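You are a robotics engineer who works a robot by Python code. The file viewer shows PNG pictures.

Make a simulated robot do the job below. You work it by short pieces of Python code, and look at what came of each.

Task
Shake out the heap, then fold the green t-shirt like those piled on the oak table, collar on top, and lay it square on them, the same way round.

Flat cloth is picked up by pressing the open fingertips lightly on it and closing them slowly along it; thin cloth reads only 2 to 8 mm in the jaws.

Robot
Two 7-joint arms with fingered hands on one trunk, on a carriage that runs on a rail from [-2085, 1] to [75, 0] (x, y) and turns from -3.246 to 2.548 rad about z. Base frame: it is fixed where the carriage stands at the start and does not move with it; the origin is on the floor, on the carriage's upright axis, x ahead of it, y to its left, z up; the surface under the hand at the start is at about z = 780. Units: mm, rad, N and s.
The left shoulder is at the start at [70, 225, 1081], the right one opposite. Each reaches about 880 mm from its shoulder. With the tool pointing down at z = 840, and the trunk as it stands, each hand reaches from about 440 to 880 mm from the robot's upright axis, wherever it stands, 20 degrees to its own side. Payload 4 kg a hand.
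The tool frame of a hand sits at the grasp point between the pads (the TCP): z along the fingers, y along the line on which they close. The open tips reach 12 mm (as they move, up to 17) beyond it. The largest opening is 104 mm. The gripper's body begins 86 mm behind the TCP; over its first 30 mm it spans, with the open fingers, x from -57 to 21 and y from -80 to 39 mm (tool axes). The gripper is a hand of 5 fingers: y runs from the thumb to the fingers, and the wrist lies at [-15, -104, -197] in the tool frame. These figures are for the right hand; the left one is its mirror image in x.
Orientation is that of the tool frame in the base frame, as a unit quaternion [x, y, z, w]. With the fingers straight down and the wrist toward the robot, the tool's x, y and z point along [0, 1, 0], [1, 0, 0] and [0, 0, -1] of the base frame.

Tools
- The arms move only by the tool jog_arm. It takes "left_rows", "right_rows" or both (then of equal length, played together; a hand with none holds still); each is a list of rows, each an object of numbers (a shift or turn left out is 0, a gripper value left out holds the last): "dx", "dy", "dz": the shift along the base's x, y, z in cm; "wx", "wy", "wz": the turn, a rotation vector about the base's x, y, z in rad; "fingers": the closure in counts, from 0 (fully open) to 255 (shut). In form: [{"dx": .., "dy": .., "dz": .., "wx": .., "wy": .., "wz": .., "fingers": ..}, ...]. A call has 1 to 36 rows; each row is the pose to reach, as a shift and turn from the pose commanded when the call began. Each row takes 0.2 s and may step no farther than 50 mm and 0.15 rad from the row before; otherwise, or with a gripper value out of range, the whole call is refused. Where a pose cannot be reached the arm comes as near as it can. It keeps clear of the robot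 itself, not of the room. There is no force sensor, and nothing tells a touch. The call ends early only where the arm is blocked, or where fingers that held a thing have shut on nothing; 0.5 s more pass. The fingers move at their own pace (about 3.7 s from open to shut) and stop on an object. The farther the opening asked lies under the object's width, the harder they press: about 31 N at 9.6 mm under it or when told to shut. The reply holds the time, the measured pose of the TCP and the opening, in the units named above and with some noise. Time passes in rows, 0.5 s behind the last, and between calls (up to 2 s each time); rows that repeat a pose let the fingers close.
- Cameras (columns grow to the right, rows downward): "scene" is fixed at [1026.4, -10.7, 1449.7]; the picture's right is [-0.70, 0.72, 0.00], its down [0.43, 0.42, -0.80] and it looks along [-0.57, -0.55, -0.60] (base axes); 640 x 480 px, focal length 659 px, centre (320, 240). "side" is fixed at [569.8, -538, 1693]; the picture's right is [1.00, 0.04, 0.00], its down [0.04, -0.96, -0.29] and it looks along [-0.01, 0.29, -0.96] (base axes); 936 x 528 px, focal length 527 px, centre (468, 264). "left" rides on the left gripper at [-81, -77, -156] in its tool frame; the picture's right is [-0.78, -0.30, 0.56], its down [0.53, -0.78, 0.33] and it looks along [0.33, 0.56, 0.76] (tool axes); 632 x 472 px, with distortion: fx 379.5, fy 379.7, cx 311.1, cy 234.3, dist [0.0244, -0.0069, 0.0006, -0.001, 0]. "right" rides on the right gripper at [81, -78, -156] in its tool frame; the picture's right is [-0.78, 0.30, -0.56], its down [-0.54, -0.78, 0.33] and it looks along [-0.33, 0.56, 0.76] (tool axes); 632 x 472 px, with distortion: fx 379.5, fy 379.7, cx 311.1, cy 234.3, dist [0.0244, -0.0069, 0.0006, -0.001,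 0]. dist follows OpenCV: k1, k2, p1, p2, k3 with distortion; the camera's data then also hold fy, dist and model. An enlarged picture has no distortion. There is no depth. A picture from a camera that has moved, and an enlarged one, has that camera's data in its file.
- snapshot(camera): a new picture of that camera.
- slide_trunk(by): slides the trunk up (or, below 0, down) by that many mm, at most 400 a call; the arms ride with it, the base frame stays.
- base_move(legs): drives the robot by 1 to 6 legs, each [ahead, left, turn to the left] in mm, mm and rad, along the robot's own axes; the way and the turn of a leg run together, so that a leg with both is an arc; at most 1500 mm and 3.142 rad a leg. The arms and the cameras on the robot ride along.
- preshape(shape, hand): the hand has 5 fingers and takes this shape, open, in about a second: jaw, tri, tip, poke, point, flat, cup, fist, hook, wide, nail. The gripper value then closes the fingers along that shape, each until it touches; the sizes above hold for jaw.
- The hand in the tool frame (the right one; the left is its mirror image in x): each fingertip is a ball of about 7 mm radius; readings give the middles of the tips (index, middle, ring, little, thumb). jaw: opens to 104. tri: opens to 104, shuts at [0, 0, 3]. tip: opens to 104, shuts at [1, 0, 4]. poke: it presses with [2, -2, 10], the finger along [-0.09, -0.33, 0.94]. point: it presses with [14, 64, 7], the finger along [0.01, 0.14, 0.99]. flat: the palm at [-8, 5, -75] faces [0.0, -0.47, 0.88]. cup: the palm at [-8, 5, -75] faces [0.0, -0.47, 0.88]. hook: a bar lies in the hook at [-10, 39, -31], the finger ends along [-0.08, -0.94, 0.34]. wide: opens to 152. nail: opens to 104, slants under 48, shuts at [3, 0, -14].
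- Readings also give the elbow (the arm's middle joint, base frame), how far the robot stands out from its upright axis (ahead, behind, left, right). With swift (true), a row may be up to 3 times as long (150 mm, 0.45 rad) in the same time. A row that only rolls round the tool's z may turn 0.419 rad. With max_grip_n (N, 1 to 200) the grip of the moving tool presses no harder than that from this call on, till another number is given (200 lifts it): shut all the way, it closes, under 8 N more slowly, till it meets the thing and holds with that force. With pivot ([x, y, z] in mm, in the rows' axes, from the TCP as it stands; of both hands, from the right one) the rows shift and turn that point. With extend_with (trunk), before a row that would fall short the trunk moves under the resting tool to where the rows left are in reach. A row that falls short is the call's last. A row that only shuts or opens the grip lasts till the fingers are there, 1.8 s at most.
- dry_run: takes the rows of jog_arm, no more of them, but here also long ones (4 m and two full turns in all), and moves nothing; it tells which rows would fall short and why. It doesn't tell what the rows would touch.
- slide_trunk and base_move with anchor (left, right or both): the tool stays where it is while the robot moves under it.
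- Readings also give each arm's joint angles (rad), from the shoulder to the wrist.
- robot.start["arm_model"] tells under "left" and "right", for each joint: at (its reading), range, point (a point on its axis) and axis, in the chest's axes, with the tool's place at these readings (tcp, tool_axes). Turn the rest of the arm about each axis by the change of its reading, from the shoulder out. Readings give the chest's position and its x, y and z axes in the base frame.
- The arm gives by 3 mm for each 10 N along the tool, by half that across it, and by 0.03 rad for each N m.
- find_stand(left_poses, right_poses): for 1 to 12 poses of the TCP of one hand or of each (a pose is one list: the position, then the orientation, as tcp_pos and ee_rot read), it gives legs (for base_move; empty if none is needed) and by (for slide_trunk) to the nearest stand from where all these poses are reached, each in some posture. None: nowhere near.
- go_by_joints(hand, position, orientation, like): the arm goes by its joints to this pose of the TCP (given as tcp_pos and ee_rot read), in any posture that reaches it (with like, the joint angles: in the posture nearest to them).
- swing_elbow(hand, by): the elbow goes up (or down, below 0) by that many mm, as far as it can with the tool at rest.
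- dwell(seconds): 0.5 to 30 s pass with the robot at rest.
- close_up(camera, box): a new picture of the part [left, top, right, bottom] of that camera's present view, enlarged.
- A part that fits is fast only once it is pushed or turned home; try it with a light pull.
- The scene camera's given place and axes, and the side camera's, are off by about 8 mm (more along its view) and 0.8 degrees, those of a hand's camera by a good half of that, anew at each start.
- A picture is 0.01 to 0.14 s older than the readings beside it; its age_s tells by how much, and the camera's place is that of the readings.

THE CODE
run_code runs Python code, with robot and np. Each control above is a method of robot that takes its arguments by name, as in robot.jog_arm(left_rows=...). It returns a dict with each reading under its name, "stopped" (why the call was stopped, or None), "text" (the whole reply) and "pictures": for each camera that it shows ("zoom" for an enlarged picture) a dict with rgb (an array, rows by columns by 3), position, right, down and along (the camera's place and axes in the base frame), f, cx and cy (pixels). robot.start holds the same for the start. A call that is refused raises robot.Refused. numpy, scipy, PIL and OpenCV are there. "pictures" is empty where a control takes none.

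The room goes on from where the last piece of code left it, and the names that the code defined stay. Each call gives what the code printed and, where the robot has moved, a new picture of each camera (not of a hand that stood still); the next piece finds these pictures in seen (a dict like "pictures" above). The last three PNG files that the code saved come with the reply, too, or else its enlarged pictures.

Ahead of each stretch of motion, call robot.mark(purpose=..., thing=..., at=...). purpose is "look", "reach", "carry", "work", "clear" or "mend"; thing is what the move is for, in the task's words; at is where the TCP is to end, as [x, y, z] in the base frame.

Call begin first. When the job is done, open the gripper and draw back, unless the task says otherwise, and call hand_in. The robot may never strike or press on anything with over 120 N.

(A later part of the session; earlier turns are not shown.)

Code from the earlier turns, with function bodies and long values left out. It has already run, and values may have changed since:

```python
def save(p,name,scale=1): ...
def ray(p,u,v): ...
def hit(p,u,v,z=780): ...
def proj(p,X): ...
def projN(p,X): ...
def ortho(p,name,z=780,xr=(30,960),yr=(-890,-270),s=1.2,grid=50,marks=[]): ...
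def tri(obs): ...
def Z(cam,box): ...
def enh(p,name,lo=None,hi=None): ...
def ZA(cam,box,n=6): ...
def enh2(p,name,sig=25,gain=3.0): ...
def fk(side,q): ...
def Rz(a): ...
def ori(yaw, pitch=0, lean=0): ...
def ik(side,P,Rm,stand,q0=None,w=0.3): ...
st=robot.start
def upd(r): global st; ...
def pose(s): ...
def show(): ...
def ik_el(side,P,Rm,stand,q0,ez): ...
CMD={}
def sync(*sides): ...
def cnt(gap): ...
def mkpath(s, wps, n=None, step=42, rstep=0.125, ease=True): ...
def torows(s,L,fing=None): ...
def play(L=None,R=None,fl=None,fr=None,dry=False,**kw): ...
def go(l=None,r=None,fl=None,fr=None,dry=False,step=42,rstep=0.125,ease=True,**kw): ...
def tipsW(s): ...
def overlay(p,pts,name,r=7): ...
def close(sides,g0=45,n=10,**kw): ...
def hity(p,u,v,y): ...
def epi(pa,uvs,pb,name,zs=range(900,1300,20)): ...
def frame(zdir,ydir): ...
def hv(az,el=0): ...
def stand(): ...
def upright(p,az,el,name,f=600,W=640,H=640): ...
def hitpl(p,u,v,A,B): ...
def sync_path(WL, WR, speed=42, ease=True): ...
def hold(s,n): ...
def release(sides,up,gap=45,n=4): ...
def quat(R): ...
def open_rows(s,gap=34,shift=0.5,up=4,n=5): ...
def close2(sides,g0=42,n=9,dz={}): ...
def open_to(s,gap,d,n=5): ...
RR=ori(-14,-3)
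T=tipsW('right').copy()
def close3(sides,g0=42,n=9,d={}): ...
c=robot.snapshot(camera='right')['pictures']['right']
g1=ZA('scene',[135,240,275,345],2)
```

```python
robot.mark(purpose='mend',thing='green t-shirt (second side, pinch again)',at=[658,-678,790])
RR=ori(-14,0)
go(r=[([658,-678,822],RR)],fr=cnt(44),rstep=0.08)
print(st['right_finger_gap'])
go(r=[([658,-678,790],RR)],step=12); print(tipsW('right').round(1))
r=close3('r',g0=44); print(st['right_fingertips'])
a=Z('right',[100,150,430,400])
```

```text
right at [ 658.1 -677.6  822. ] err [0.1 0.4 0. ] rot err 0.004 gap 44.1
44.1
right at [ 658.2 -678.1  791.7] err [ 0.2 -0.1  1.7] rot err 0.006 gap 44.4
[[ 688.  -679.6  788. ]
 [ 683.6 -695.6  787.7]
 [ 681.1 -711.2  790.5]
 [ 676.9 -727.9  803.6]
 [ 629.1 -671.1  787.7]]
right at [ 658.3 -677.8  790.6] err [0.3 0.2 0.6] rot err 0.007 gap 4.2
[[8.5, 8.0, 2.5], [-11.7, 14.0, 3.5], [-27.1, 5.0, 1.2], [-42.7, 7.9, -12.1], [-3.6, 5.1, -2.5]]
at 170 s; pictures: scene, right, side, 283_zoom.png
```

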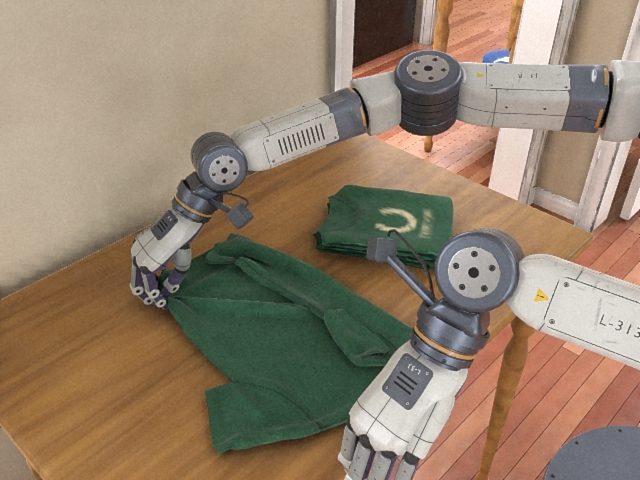

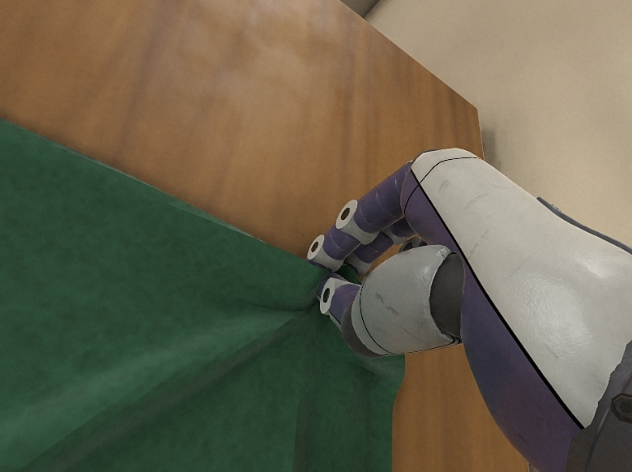

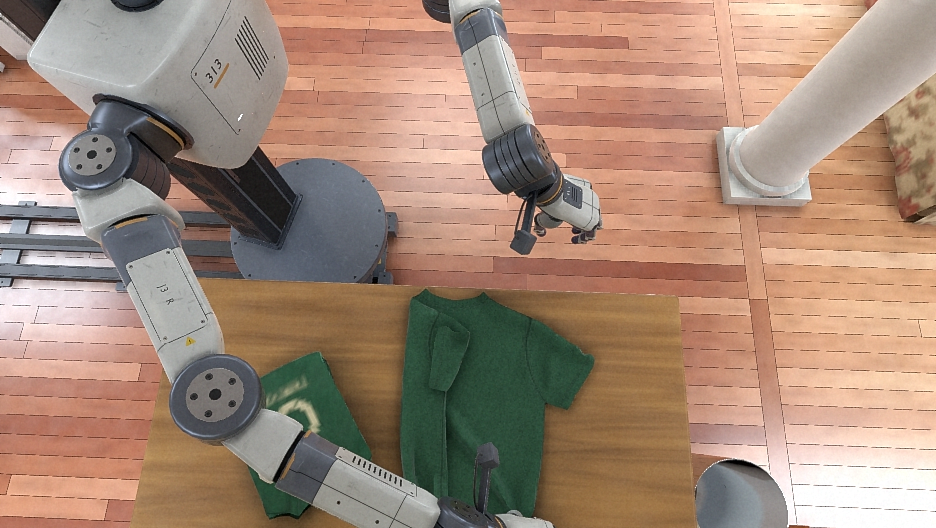

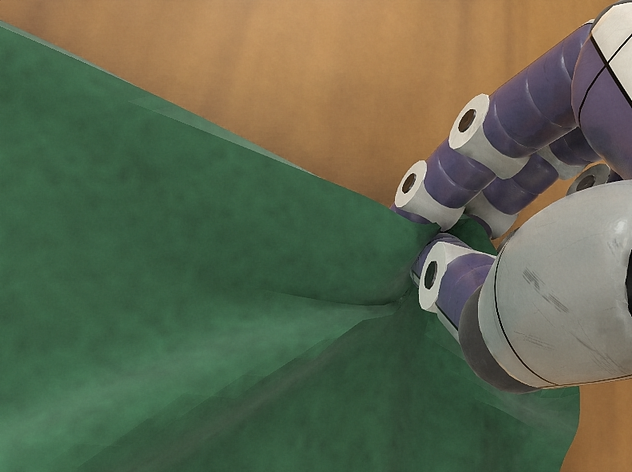

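```python
robot.mark(purpose='work',thing='green t-shirt (fold the second side in)',at=[648,-678,826])
go(r=[([658,-678,810],ori(-15,8)),([648,-678,826],ori(-20,26))],step=14)
print(ik('right',[648,-678,826],ori(-20,26),(75,-41,1060),st['right_joint angles']))
if st['right_finger_gap']>0.2:
    upd(robot.base_move(legs=[[0,0,np.radians(-41)-st['robot x, y, heading'][2]]],anchor='both')); sync(); show()
g3=ZA('side',[330,240,680,528],2); ortho(g3,'o1.png',z=786,xr=(420,840),yr=(-750,-270),s=1.9,grid=25)
g1=ZA('scene',[130,200,490,470],2); ortho(g1,'o2.png',z=786,xr=(420,840),yr=(-750,-270),s=1.9,grid=25)
```

```text
right at [ 648.2 -677.8  825.6] err [ 0.2  0.2 -0.4] rot err 0.002 gap 3.0
(array([ 1.36,  0.19, -1.31,  0.45,  1.57, -0.39, -0.33]), 0.0, array([ 199., -468.,  993.]))
t 175.1
left_tcp_pos [703.7, -233.4, 890.0]
left_ee_rot [0.728, 0.684, -0.03, -0.034]
left_finger_gap 41.1
left_joint angles [1.623, 0.346, -1.55, 1.363, 1.061, -1.543, 1.428]
left_elbow [575.0, 103.0, 1080.0]
right_tcp_pos [648.8, -677.5, 826.1]
right_ee_rot [0.797, 0.56, 0.129, 0.184]
right_finger_gap 3.0
right_joint angles [1.623, 0.675, -2.086, 0.969, 1.258, -0.133, 0.672]
right_elbow [188.0, -536.0, 1067.0]
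robot x, y, heading [77.1, 0.5, -0.476]
chest position [75.3, -0.1, 1062.1]
at 175 s; pictures: scene, right, side, o1.png, o2.png
```

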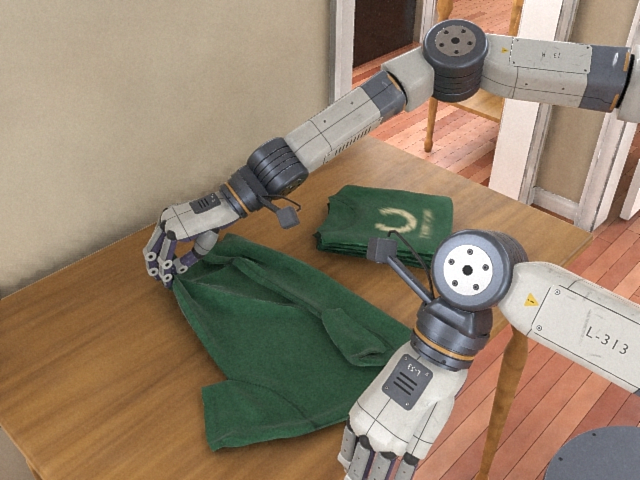

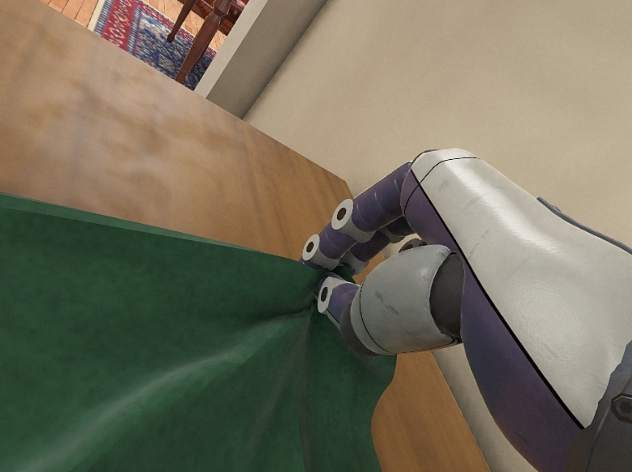

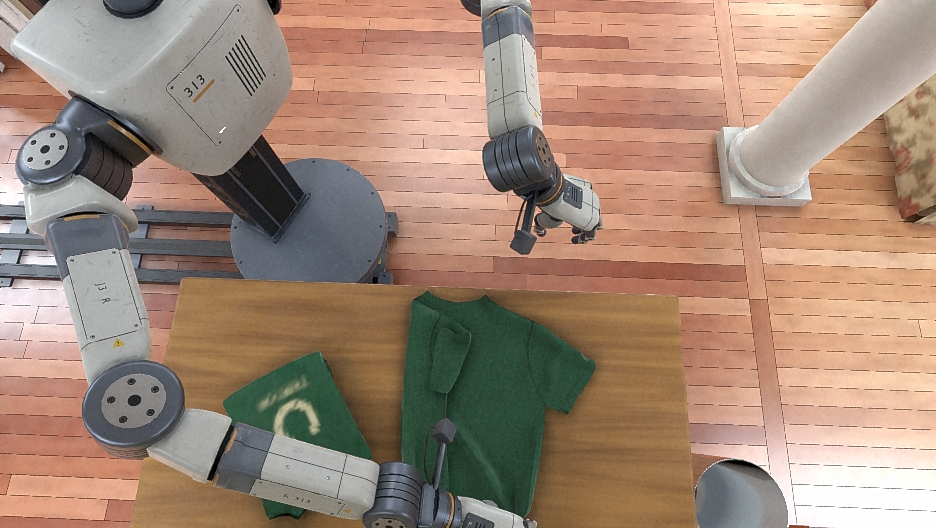

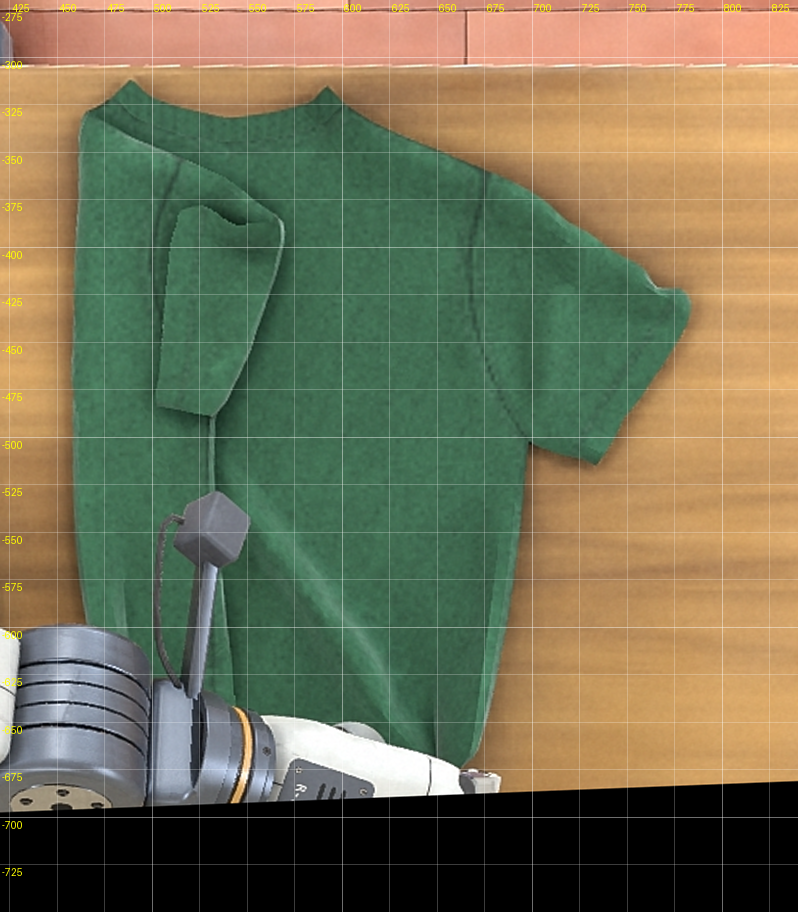

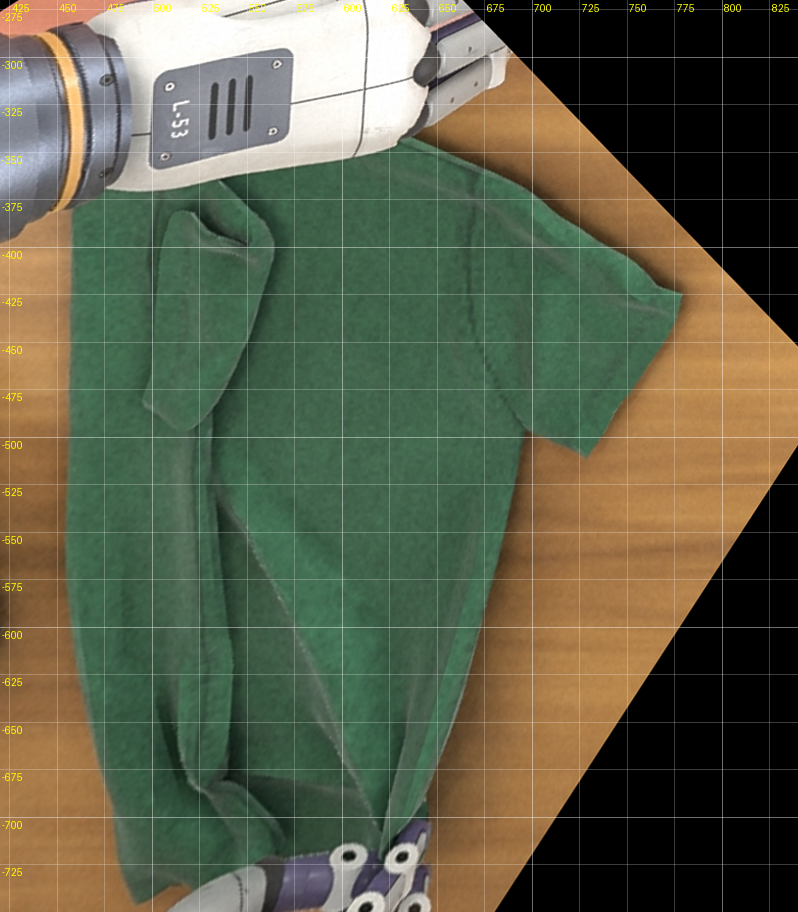

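```python
for ez in [1060,1000,950]:
    print([ik_el('right',[626,-680,824],ori(-16,22),(75,th,1060),st['right_joint angles'],ez) for th in (-27,-44)])
print(ik('left',[761,-451,791],ori(-36,0),(75,-44,1060),st['left_joint angles']))
```

```text
[(array([ 1.6 ,  0.75, -1.98,  0.99,  1.78, -0.23,  0.03]), 0.0, array([ 168., -546., 1060.])), (array([ 1.55,  0.11, -2.23,  0.39,  2.86, -0.37, -0.79]), 5.5, array([ 199., -461., 1040.]))]
[(array([ 1.32,  0.78, -1.39,  0.99,  1.39, -0.45,  0.04]), 0.0, array([ 155., -545., 1000.])), (array([ 1.34, -0.03, -0.06,  0.19,  0.7 , -0.65, -0.79]), 0.8, array([ 219., -434., 1001.]))]
[(array([ 1.1 ,  0.7 , -0.9 ,  0.99,  1.15, -0.63, -0.07]), 0.0, array([ 160., -530.,  950.])), (array([ 1.23, -0.04, -0.01,  0.41,  0.58, -0.72, -0.7 ]), 5.9, array([ 213., -428.,  965.]))]
(array([ 1.45,  0.19, -1.55,  0.63,  1.08, -0.96,  0.73]), 0.0, array([ 555.,  -87., 1020.]))
at 175 s; pictures: none, as the robot has not moved
```

```python
upd(robot.swing_elbow(hand='right',by=-110)); print(st['right_joint angles'],st['right_elbow'])
go(r=[([628,-679,825],ori(-25,30))],step=10); print(st['right_joint angles'],st['right_elbow'])
upd(robot.base_move(legs=[[0,0,np.radians(-44)-st['robot x, y, heading'][2]]],anchor='both')); sync(); show()
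RL=ori(-35,0)
go(l=[([755,-430,860],RL),([761,-451,830],RL),([761,-451,790],RL)],dry=True)
```

```text
[1.166, 0.679, -1.068, 0.969, 1.037, -0.49, 0.162] [171.0, -528.0, 962.0]
right at [ 628.1 -678.5  825.2] err [0.1 0.5 0.2] rot err 0.002 gap 3.0
[1.047, 0.744, -0.976, 1.148, 0.658, -0.497, 0.527] [140.0, -532.0, 941.0]
t 181.1
left_tcp_pos [704.6, -231.1, 890.3]
left_ee_rot [0.726, 0.686, -0.031, -0.033]
left_finger_gap 41.1
left_joint angles [1.625, 0.81, -1.545, 1.684, 1.058, -1.628, 1.552]
left_elbow [622.0, 109.0, 1076.0]
right_tcp_pos [630.7, -676.6, 825.5]
right_ee_rot [0.814, 0.521, 0.141, 0.217]
right_finger_gap 3.0
right_joint angles [1.248, 0.211, -1.115, 0.648, 0.99, -0.372, 0.099]
right_elbow [164.0, -472.0, 964.0]
robot x, y, heading [77.7, 1.1, -0.769]
chest position [75.4, 0.1, 1062.2]
every row is in reach
left fingertips at the last pose, as now bent (base frame): [[781.0, -472.0, 786.0], [790.0, -458.0, 786.0], [800.0, -444.0, 790.0], [810.0, -433.0, 802.0], [737.0, -434.0, 787.0]]
at 181 s; pictures: scene, right, side
```

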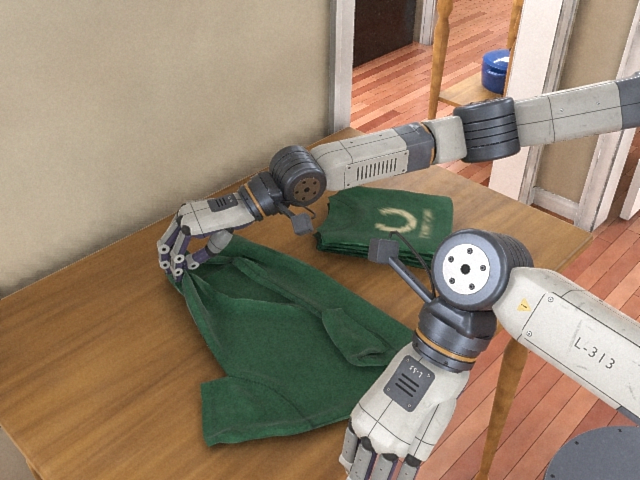

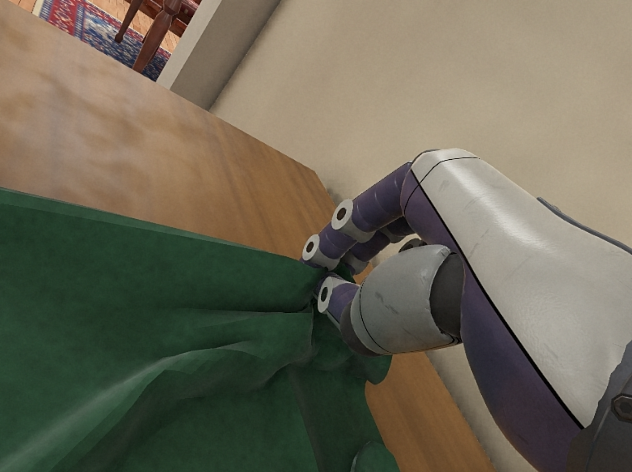

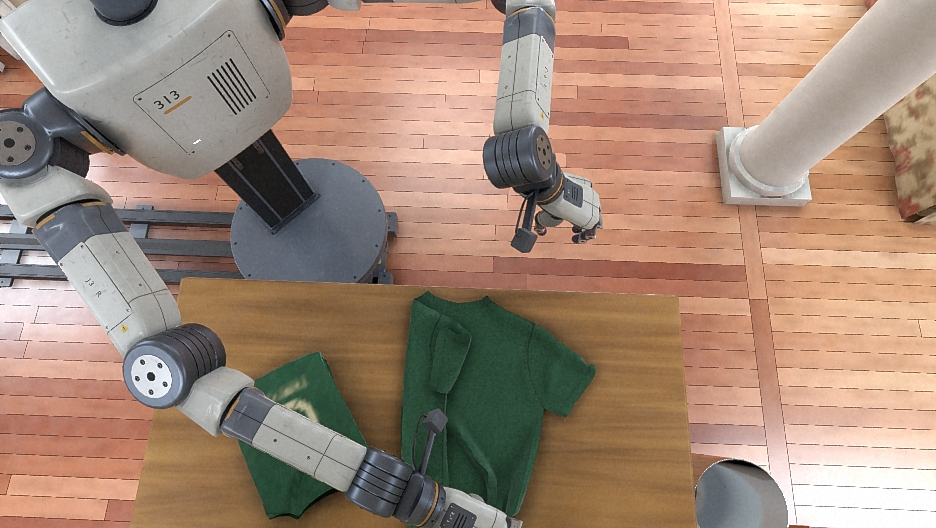

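```python
g3=ZA('side',[330,240,680,528],2); ortho(g3,'o2.png',z=786,xr=(420,840),yr=(-750,-270),s=1.9,grid=25)
robot.mark(purpose='reach',thing='green t-shirt (second sleeve cuff)',at=[760,-455,790])
go(l=[([750,-420,865],RL),([760,-455,830],RL)],step=36)
T=tipsW('left').copy(); c=robot.snapshot(camera='left')['pictures']['left']
ortho(c,'o1.png',z=785,xr=(670,850),yr=(-540,-380),s=4,grid=25,marks=T)
```

```text
left at [ 760.1 -454.6  829.7] err [ 0.1  0.4 -0.3] rot err 0.006 gap 41.1
at 183 s; pictures: scene, left, side, o2.png, o1.png
```

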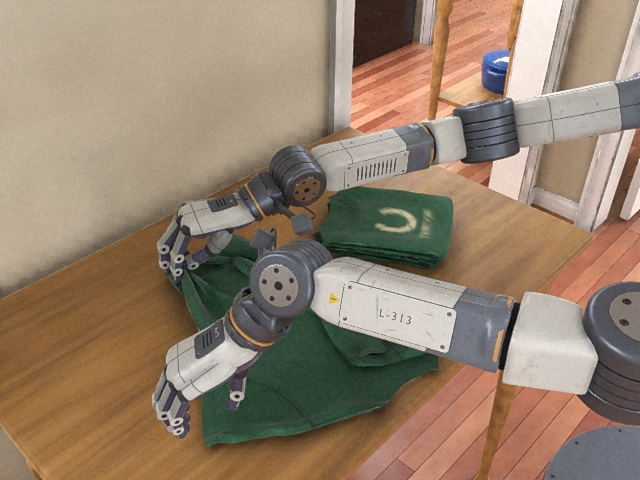

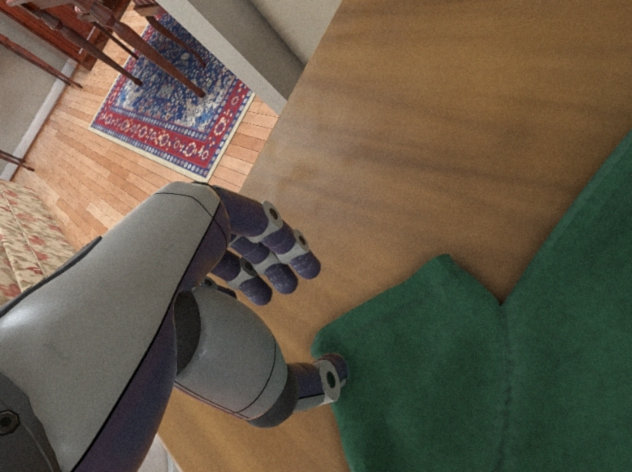

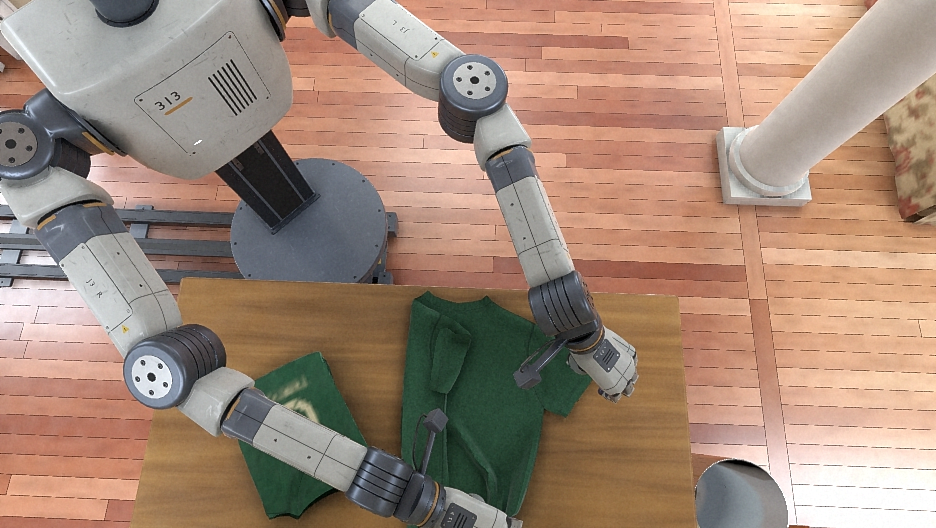

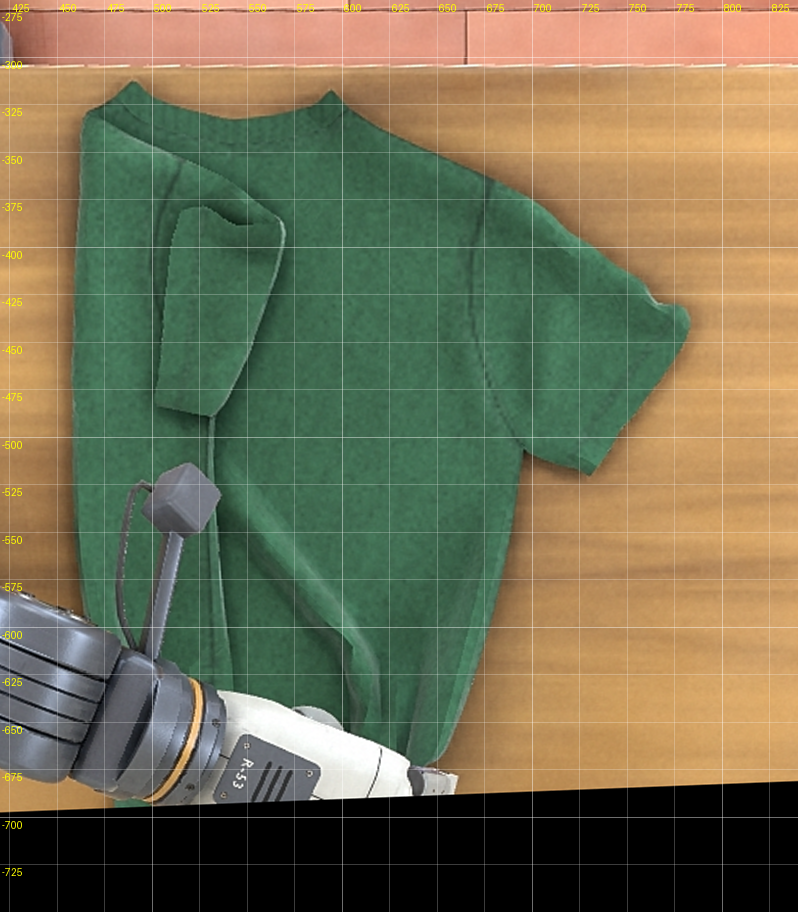

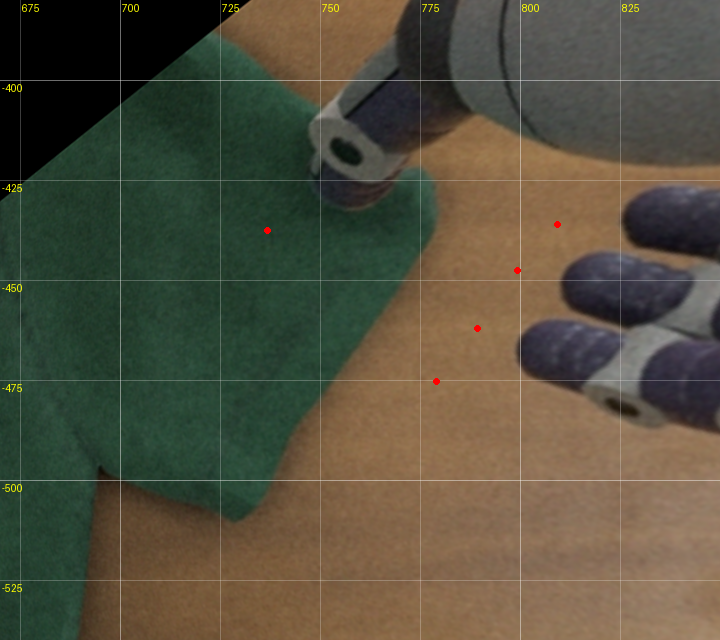

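```python
go(l=[([754,-461,790],RL)],step=14); print(tipsW('left').round(1))
r=close3('l',g0=41); print(st['left_fingertips'])
a=Z('left',[200,150,530,400])
g3=ZA('side',[330,240,680,528],2); ortho(g3,'o2.png',z=786,xr=(420,840),yr=(-750,-270),s=1.9,grid=25); save(a,'h1.png')
```

```text
left at [ 754.1 -461.3  792.7] err [ 0.1 -0.3  2.7] rot err 0.006 gap 41.4
[[ 773.1 -482.2  789.4]
 [ 783.2 -468.9  788.1]
 [ 793.3 -454.3  793.4]
 [ 803.3 -442.9  804.8]
 [ 730.3 -444.   789.6]]
left at [ 753.8 -461.   791.8] err [-0.2  0.   1.8] rot err 0.008 gap 3.6
[[-7.4, 10.8, 4.6], [12.2, 9.6, 2.5], [27.7, 3.4, 0.6], [41.8, 5.8, -12.5], [2.0, 4.7, -3.1]]
at 188 s; pictures: scene, left, side, o2.png, h1.png
```

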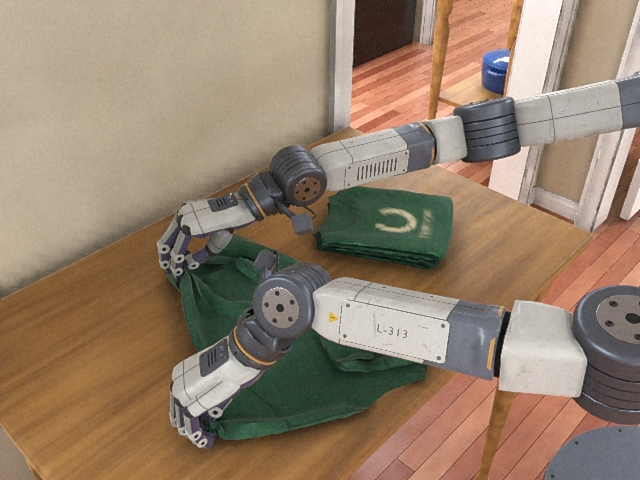

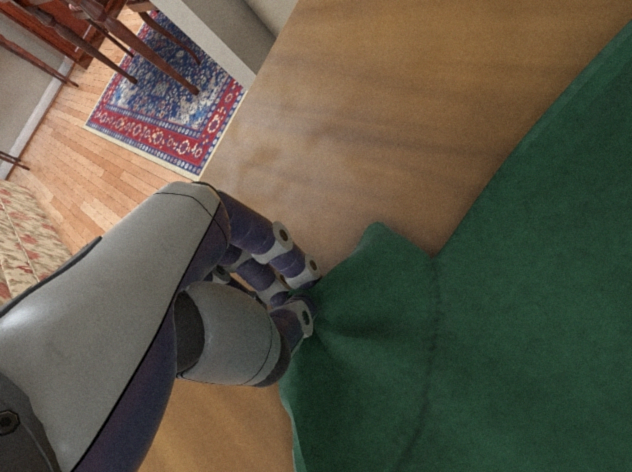

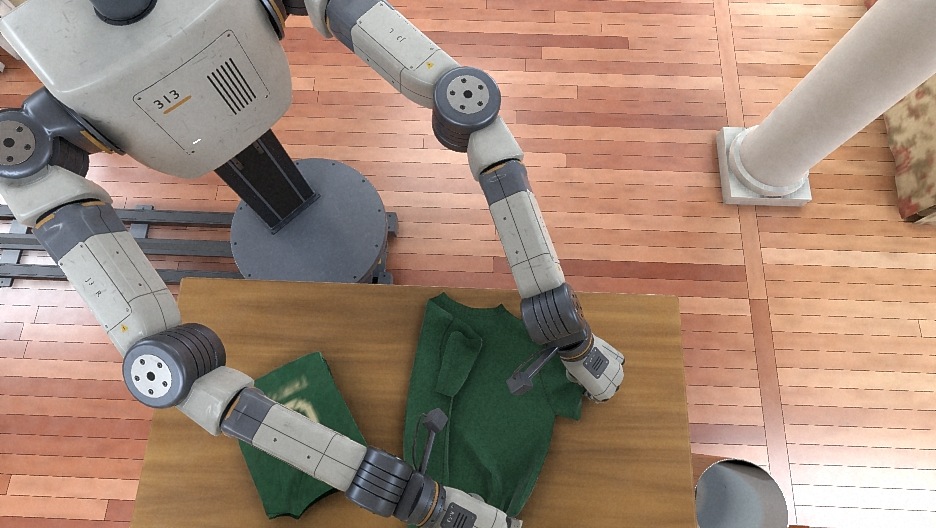

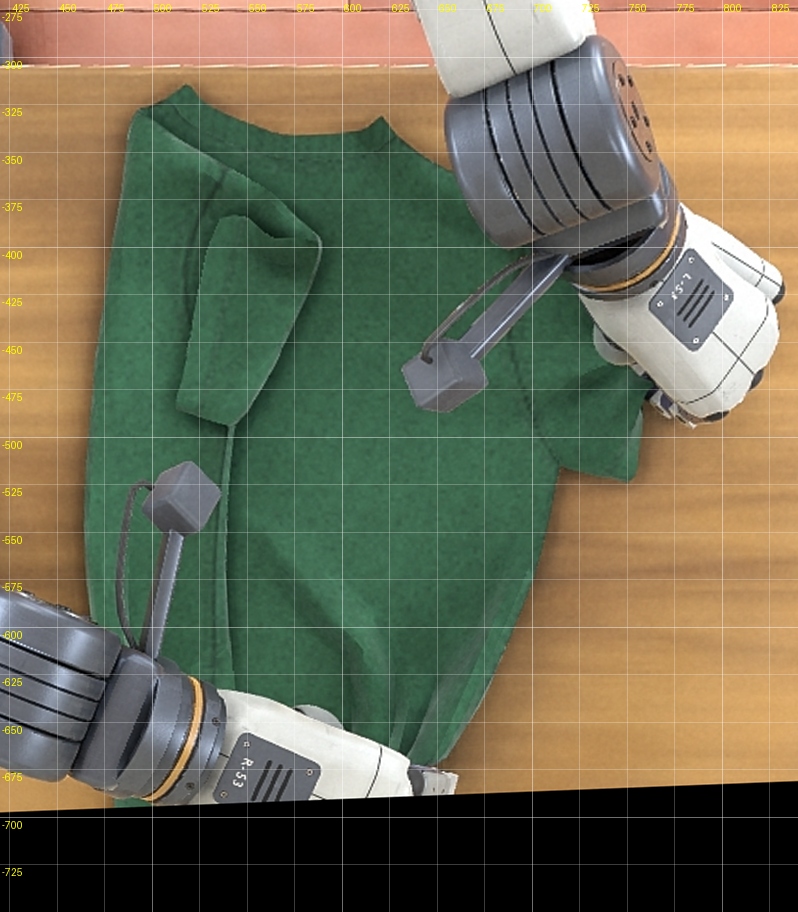

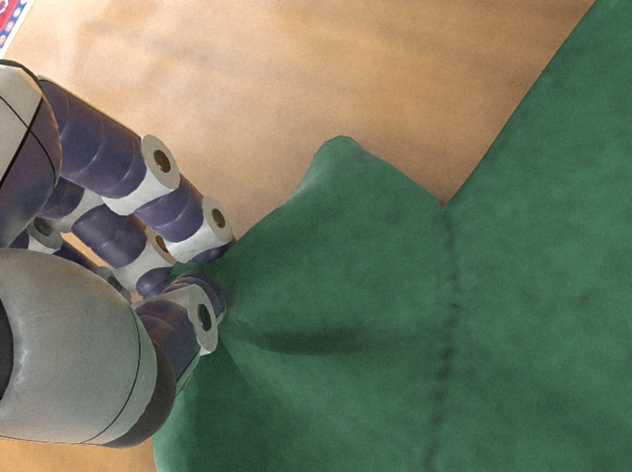

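```python
robot.mark(purpose='work',thing='green t-shirt (fold the second side in)',at=[550,-442,818])
def foldW(yl):
    WL=[([738,-453,840],ori(-30,4)),([692,-443,880],ori(-22,8)),([640,-438,892],ori(-14,12)),([590,-439,868],ori(yl-4,16)),([552,-441,818],ori(yl,20))]
    WR=[([632,-680,826],ori(-24,31)),([632,-684,828],ori(-23,31)),([626,-686,828],ori(-22,31)),([616,-687,823],ori(-21,31)),([606,-687,812],ori(-20,31))]
    return sync_path(WL,WR,[20,24,24,24,18])
for yl in [8,-6]:
    Lp,Rp=foldW(yl); print([round(np.linalg.norm(a[0]-b[0])) for a,b in zip(Lp,Rp)]); play(Lp,Rp,dry=True)
```

```text
[251, 250, 251, 252, 253, 254, 256, 256, 255, 254, 253, 252, 252, 252, 252]
every row is in reach
left fingertips at the last pose, as now bent (base frame): [[565.0, -446.0, 818.0], [560.0, -428.0, 818.0], [552.0, -414.0, 819.0], [548.0, -399.0, 831.0], [555.0, -439.0, 822.0]]
right fingertips at the last pose, as now bent (base frame): [[617.0, -682.0, 812.0], [617.0, -702.0, 816.0], [601.0, -714.0, 813.0], [591.0, -727.0, 825.0], [608.0, -692.0, 818.0]]
[251, 250, 251, 252, 253, 254, 255, 257, 256, 254, 253, 252, 252, 252, 252]
every row is in reach
left fingertips at the last pose, as now bent (base frame): [[563.0, -449.0, 818.0], [563.0, -430.0, 818.0], [559.0, -415.0, 819.0], [558.0, -399.0, 831.0], [556.0, -439.0, 822.0]]
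right fingertips at the last pose, as now bent (base frame): [[617.0, -682.0, 812.0], [617.0, -702.0, 816.0], [601.0, -714.0, 813.0], [591.0, -727.0, 825.0], [608.0, -692.0, 818.0]]
at 188 s; pictures: scene, side
```

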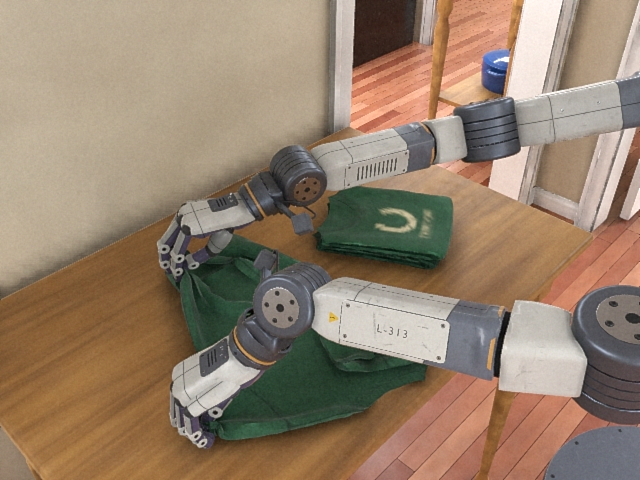

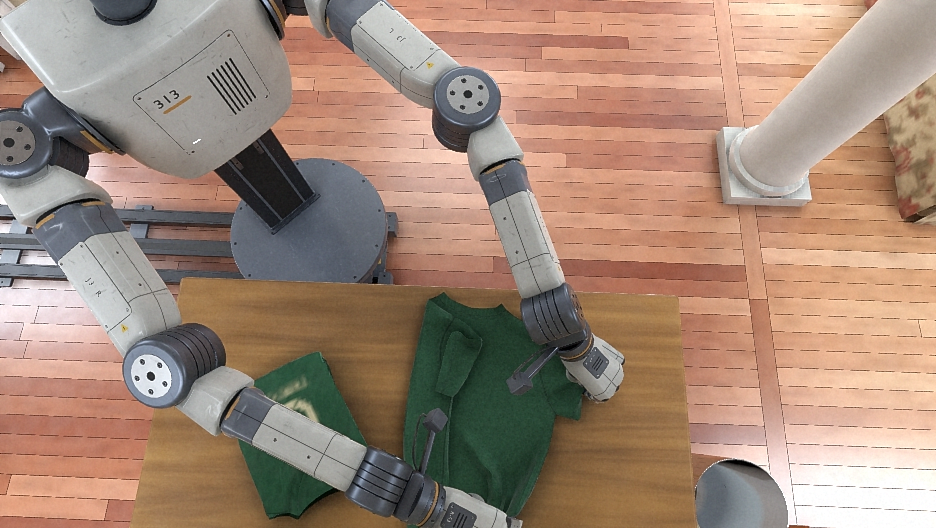

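```python
Lp,Rp=foldW(5); play(Lp,Rp); show()
g3=ZA('side',[330,240,680,528],2); ortho(g3,'o1.png',z=788,xr=(420,760),yr=(-770,-280),s=1.9,grid=25)
g1=ZA('scene',[150,200,490,455],2); ortho(g1,'o2.png',z=788,xr=(420,760),yr=(-770,-280),s=1.9,grid=25); enh(g1,'h1.png')
```

```text
left at [ 551.6 -441.   818.5] err [-0.4  0.   0.5] rot err 0.004 gap 1.2
right at [ 605.9 -687.3  811.5] err [-0.1 -0.3 -0.5] rot err 0.003 gap 3.0
t 191.2
left_tcp_pos [551.6, -441.0, 818.5]
left_ee_rot [0.666, 0.726, 0.127, 0.119]
left_finger_gap 1.2
left_joint angles [1.452, -0.045, -1.695, 1.18, 0.625, -1.902, 2.005]
left_elbow [500.0, -145.0, 1019.0]
right_tcp_pos [605.9, -687.3, 811.5]
right_ee_rot [0.789, 0.554, 0.153, 0.219]
right_finger_gap 3.0
right_joint angles [1.197, 0.286, -1.066, 0.691, 1.304, -0.356, -0.279]
right_elbow [140.0, -484.0, 950.0]
robot x, y, heading [77.7, 1.1, -0.769]
chest position [75.5, -0.1, 1061.4]
at 191 s; pictures: scene, right, left, side, o1.png, o2.png, h1.png
```

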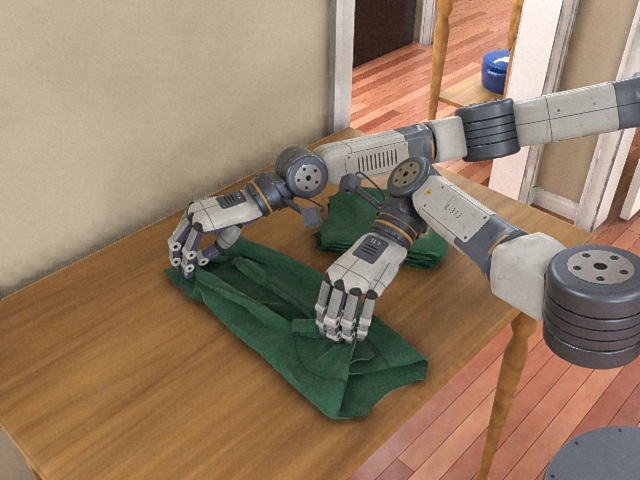

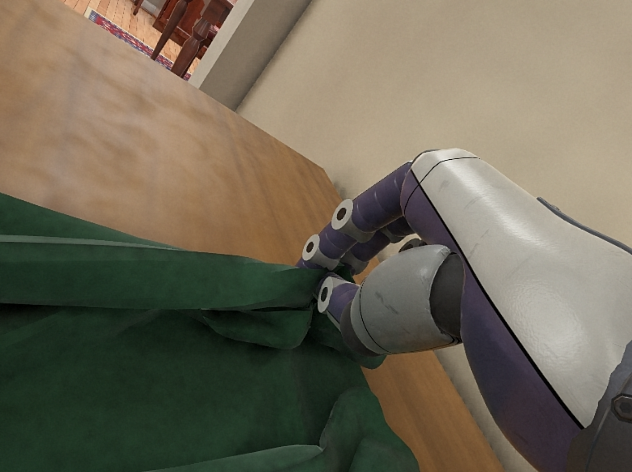

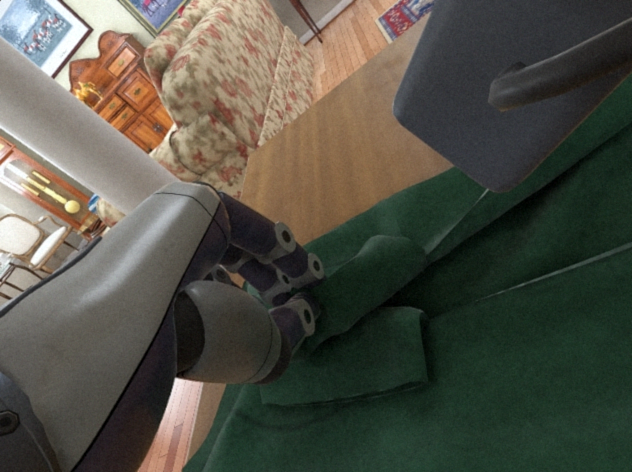

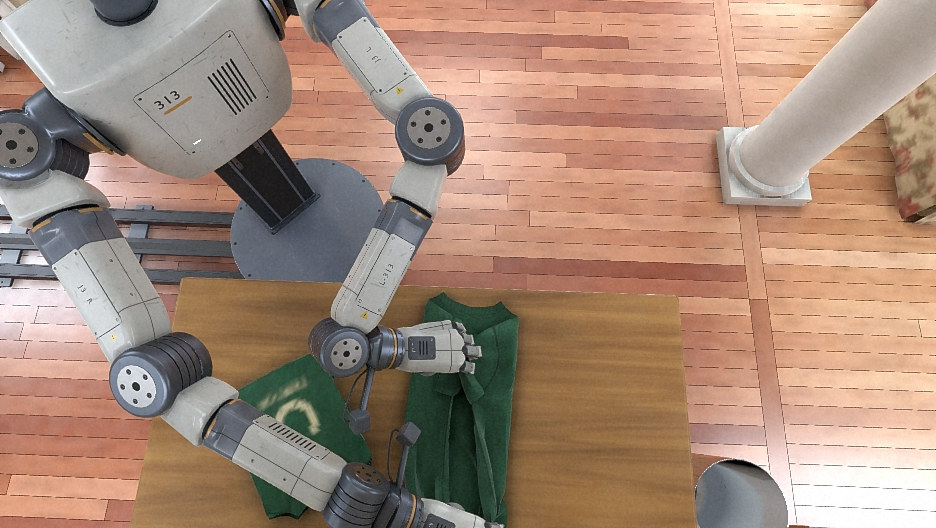

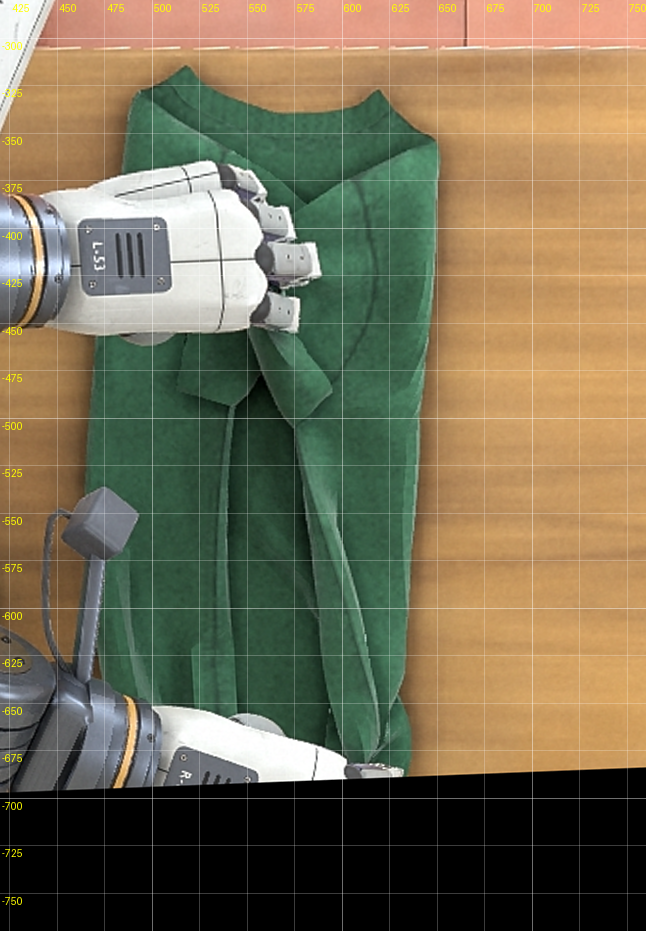

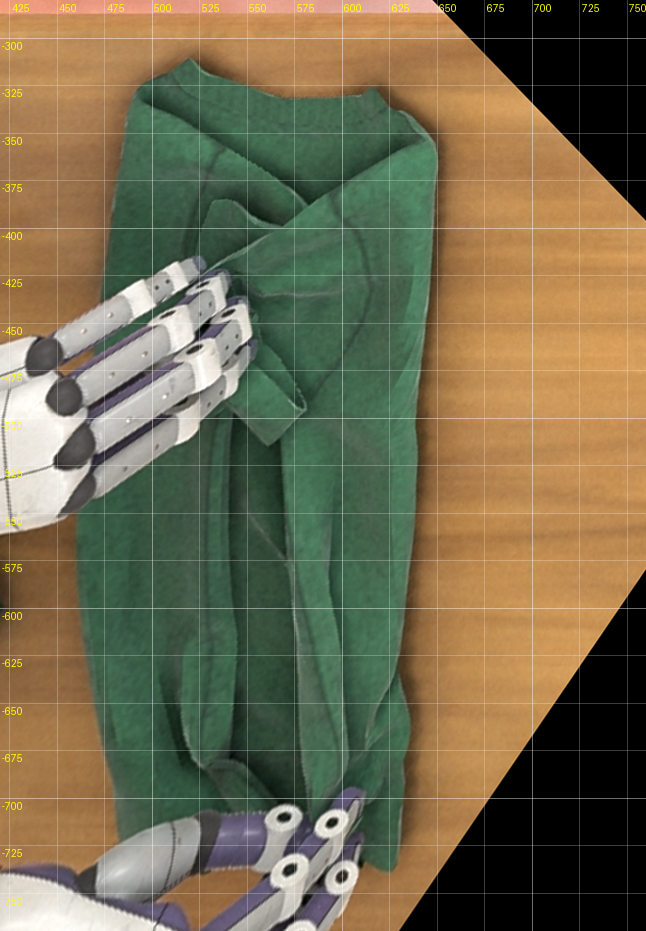

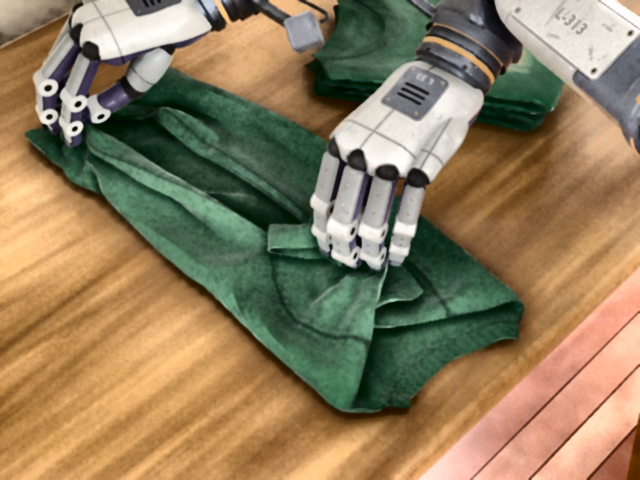

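```python
go(l=[([566,-437,814],ori(5,20))],r=[([598,-688,809],ori(-19,31))],step=7)
robot.mark(purpose='clear',thing='green t-shirt (second side)',at=[570,-560,890])
L,fl=open_to('left',32,[2,0,6]); R,fr=open_to('right',32,[-8,1,2])
play(L,R,fl,fr)
go(l=[([566,-434,860],ori(0,18)),([600,-380,920],ori(-25,12))],r=[([572,-686,830],ori(-20,28)),([520,-690,890],ori(-40,15))],fl=cnt(42),fr=cnt(42),step=28)
g3=ZA('side',[330,240,680,528],2); ortho(g3,'o1.png',z=788,xr=(420,760),yr=(-770,-280),s=1.9,grid=25)
g1=ZA('scene',[150,200,490,455],2); ortho(g1,'o2.png',z=788,xr=(420,760),yr=(-770,-280),s=1.9,grid=25); enh(g1,'h1.png')
```

```text
left at [ 565.8 -437.   813.8] err [-0.2  0.  -0.2] rot err 0.005 gap 1.2
right at [ 598.5 -687.8  809. ] err [0.5 0.2 0. ] rot err 0.004 gap 3.0
left at [ 568.7 -436.8  819.8] err [ 0.7  0.2 -0.2] rot err 0.002 gap 30.9
right at [ 590.2 -687.4  811. ] err [ 0.2 -0.4  0. ] rot err 0.004 gap 29.4
left at [ 599.8 -379.6  920. ] err [-0.2  0.4  0. ] rot err 0.004 gap 39.9
right at [ 520.2 -690.   890. ] err [0.2 0.  0. ] rot err 0.006 gap 39.9
at 196 s; pictures: scene, right, left, side, o1.png, o2.png, h1.png
```

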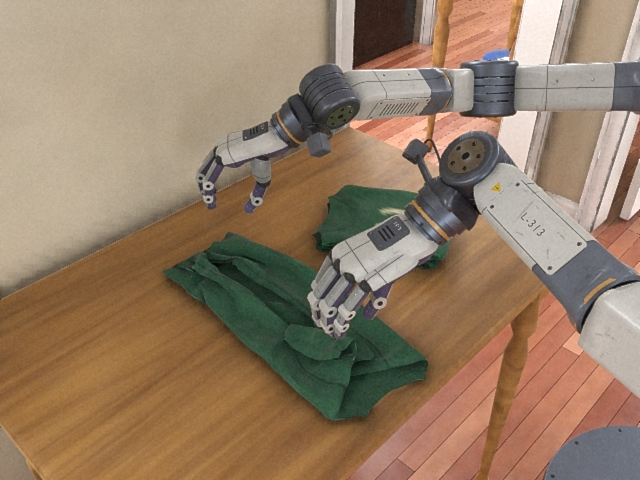

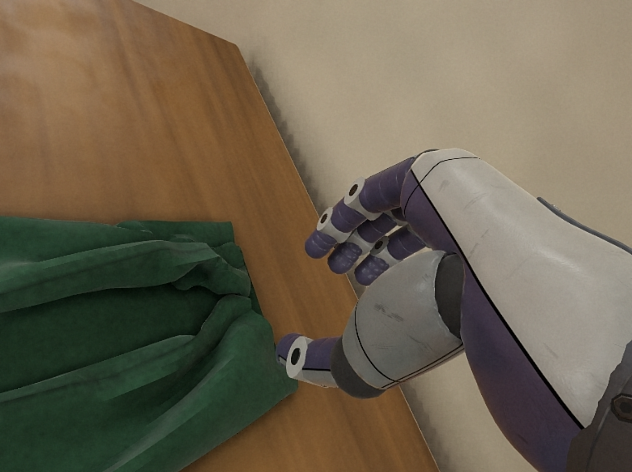

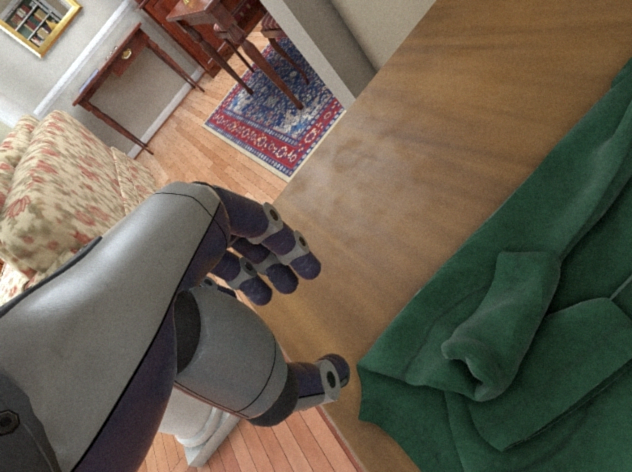

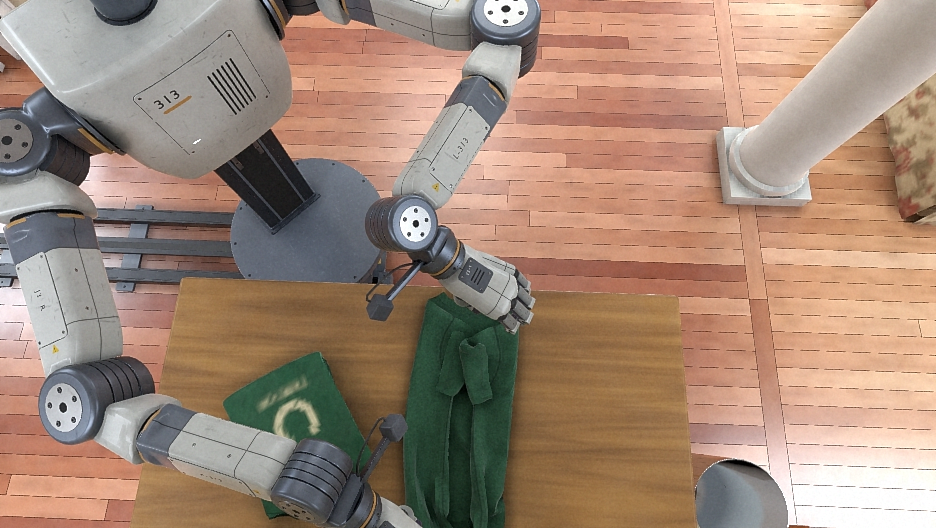

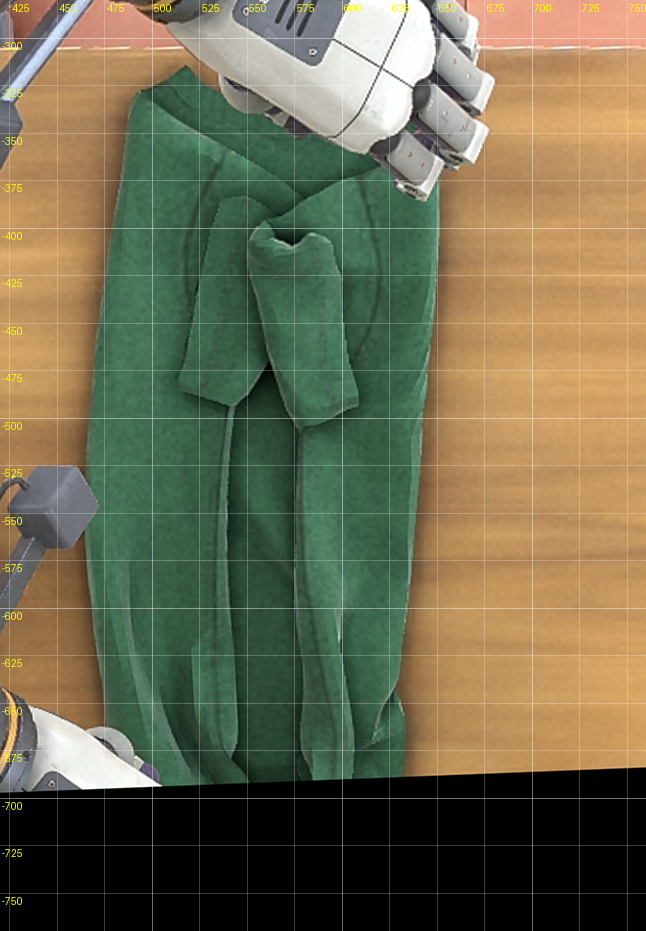

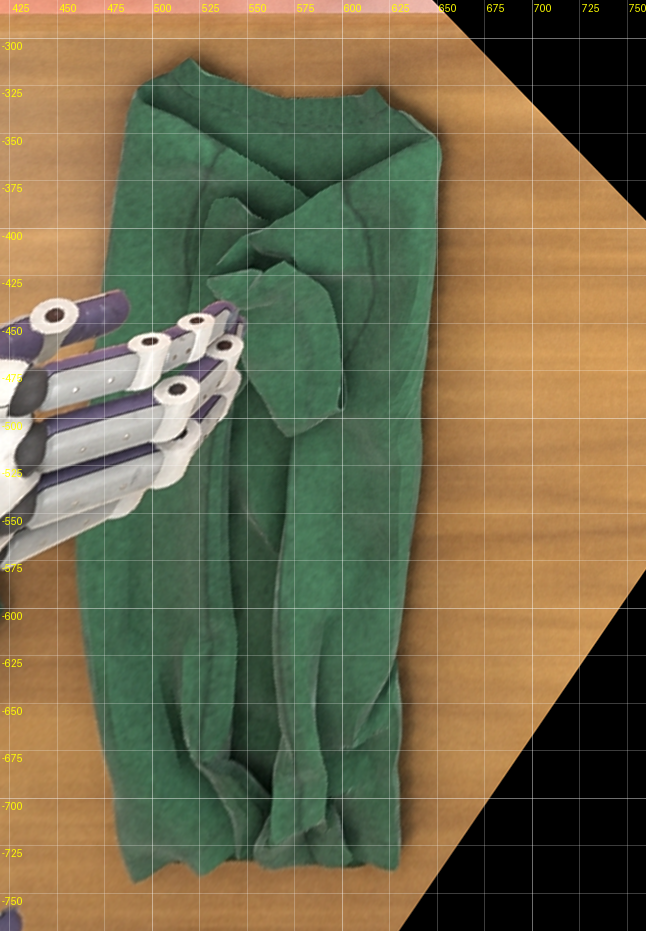

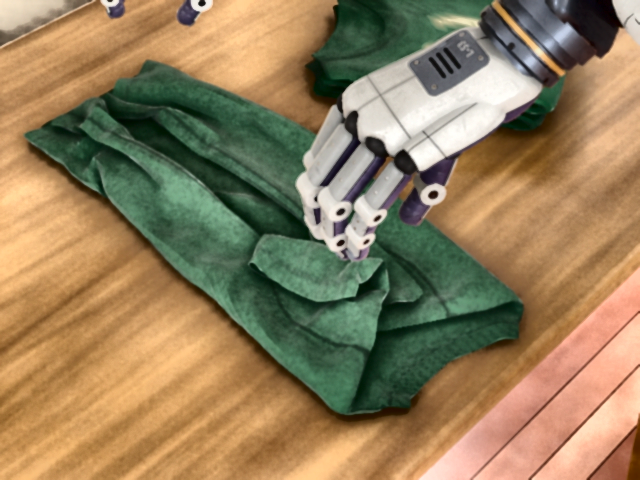

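```python
a=ZA('left',[390,220,632,472],2); b=ZA('scene',[265,305,395,400],2); c=ZA('side',[420,315,530,420],2)
enh(a,'h1.png'); enh(b,'h2.png'); enh(c,'h3.png')
```

```text
at 196 s; pictures: h1.png, h2.png, h3.png
```

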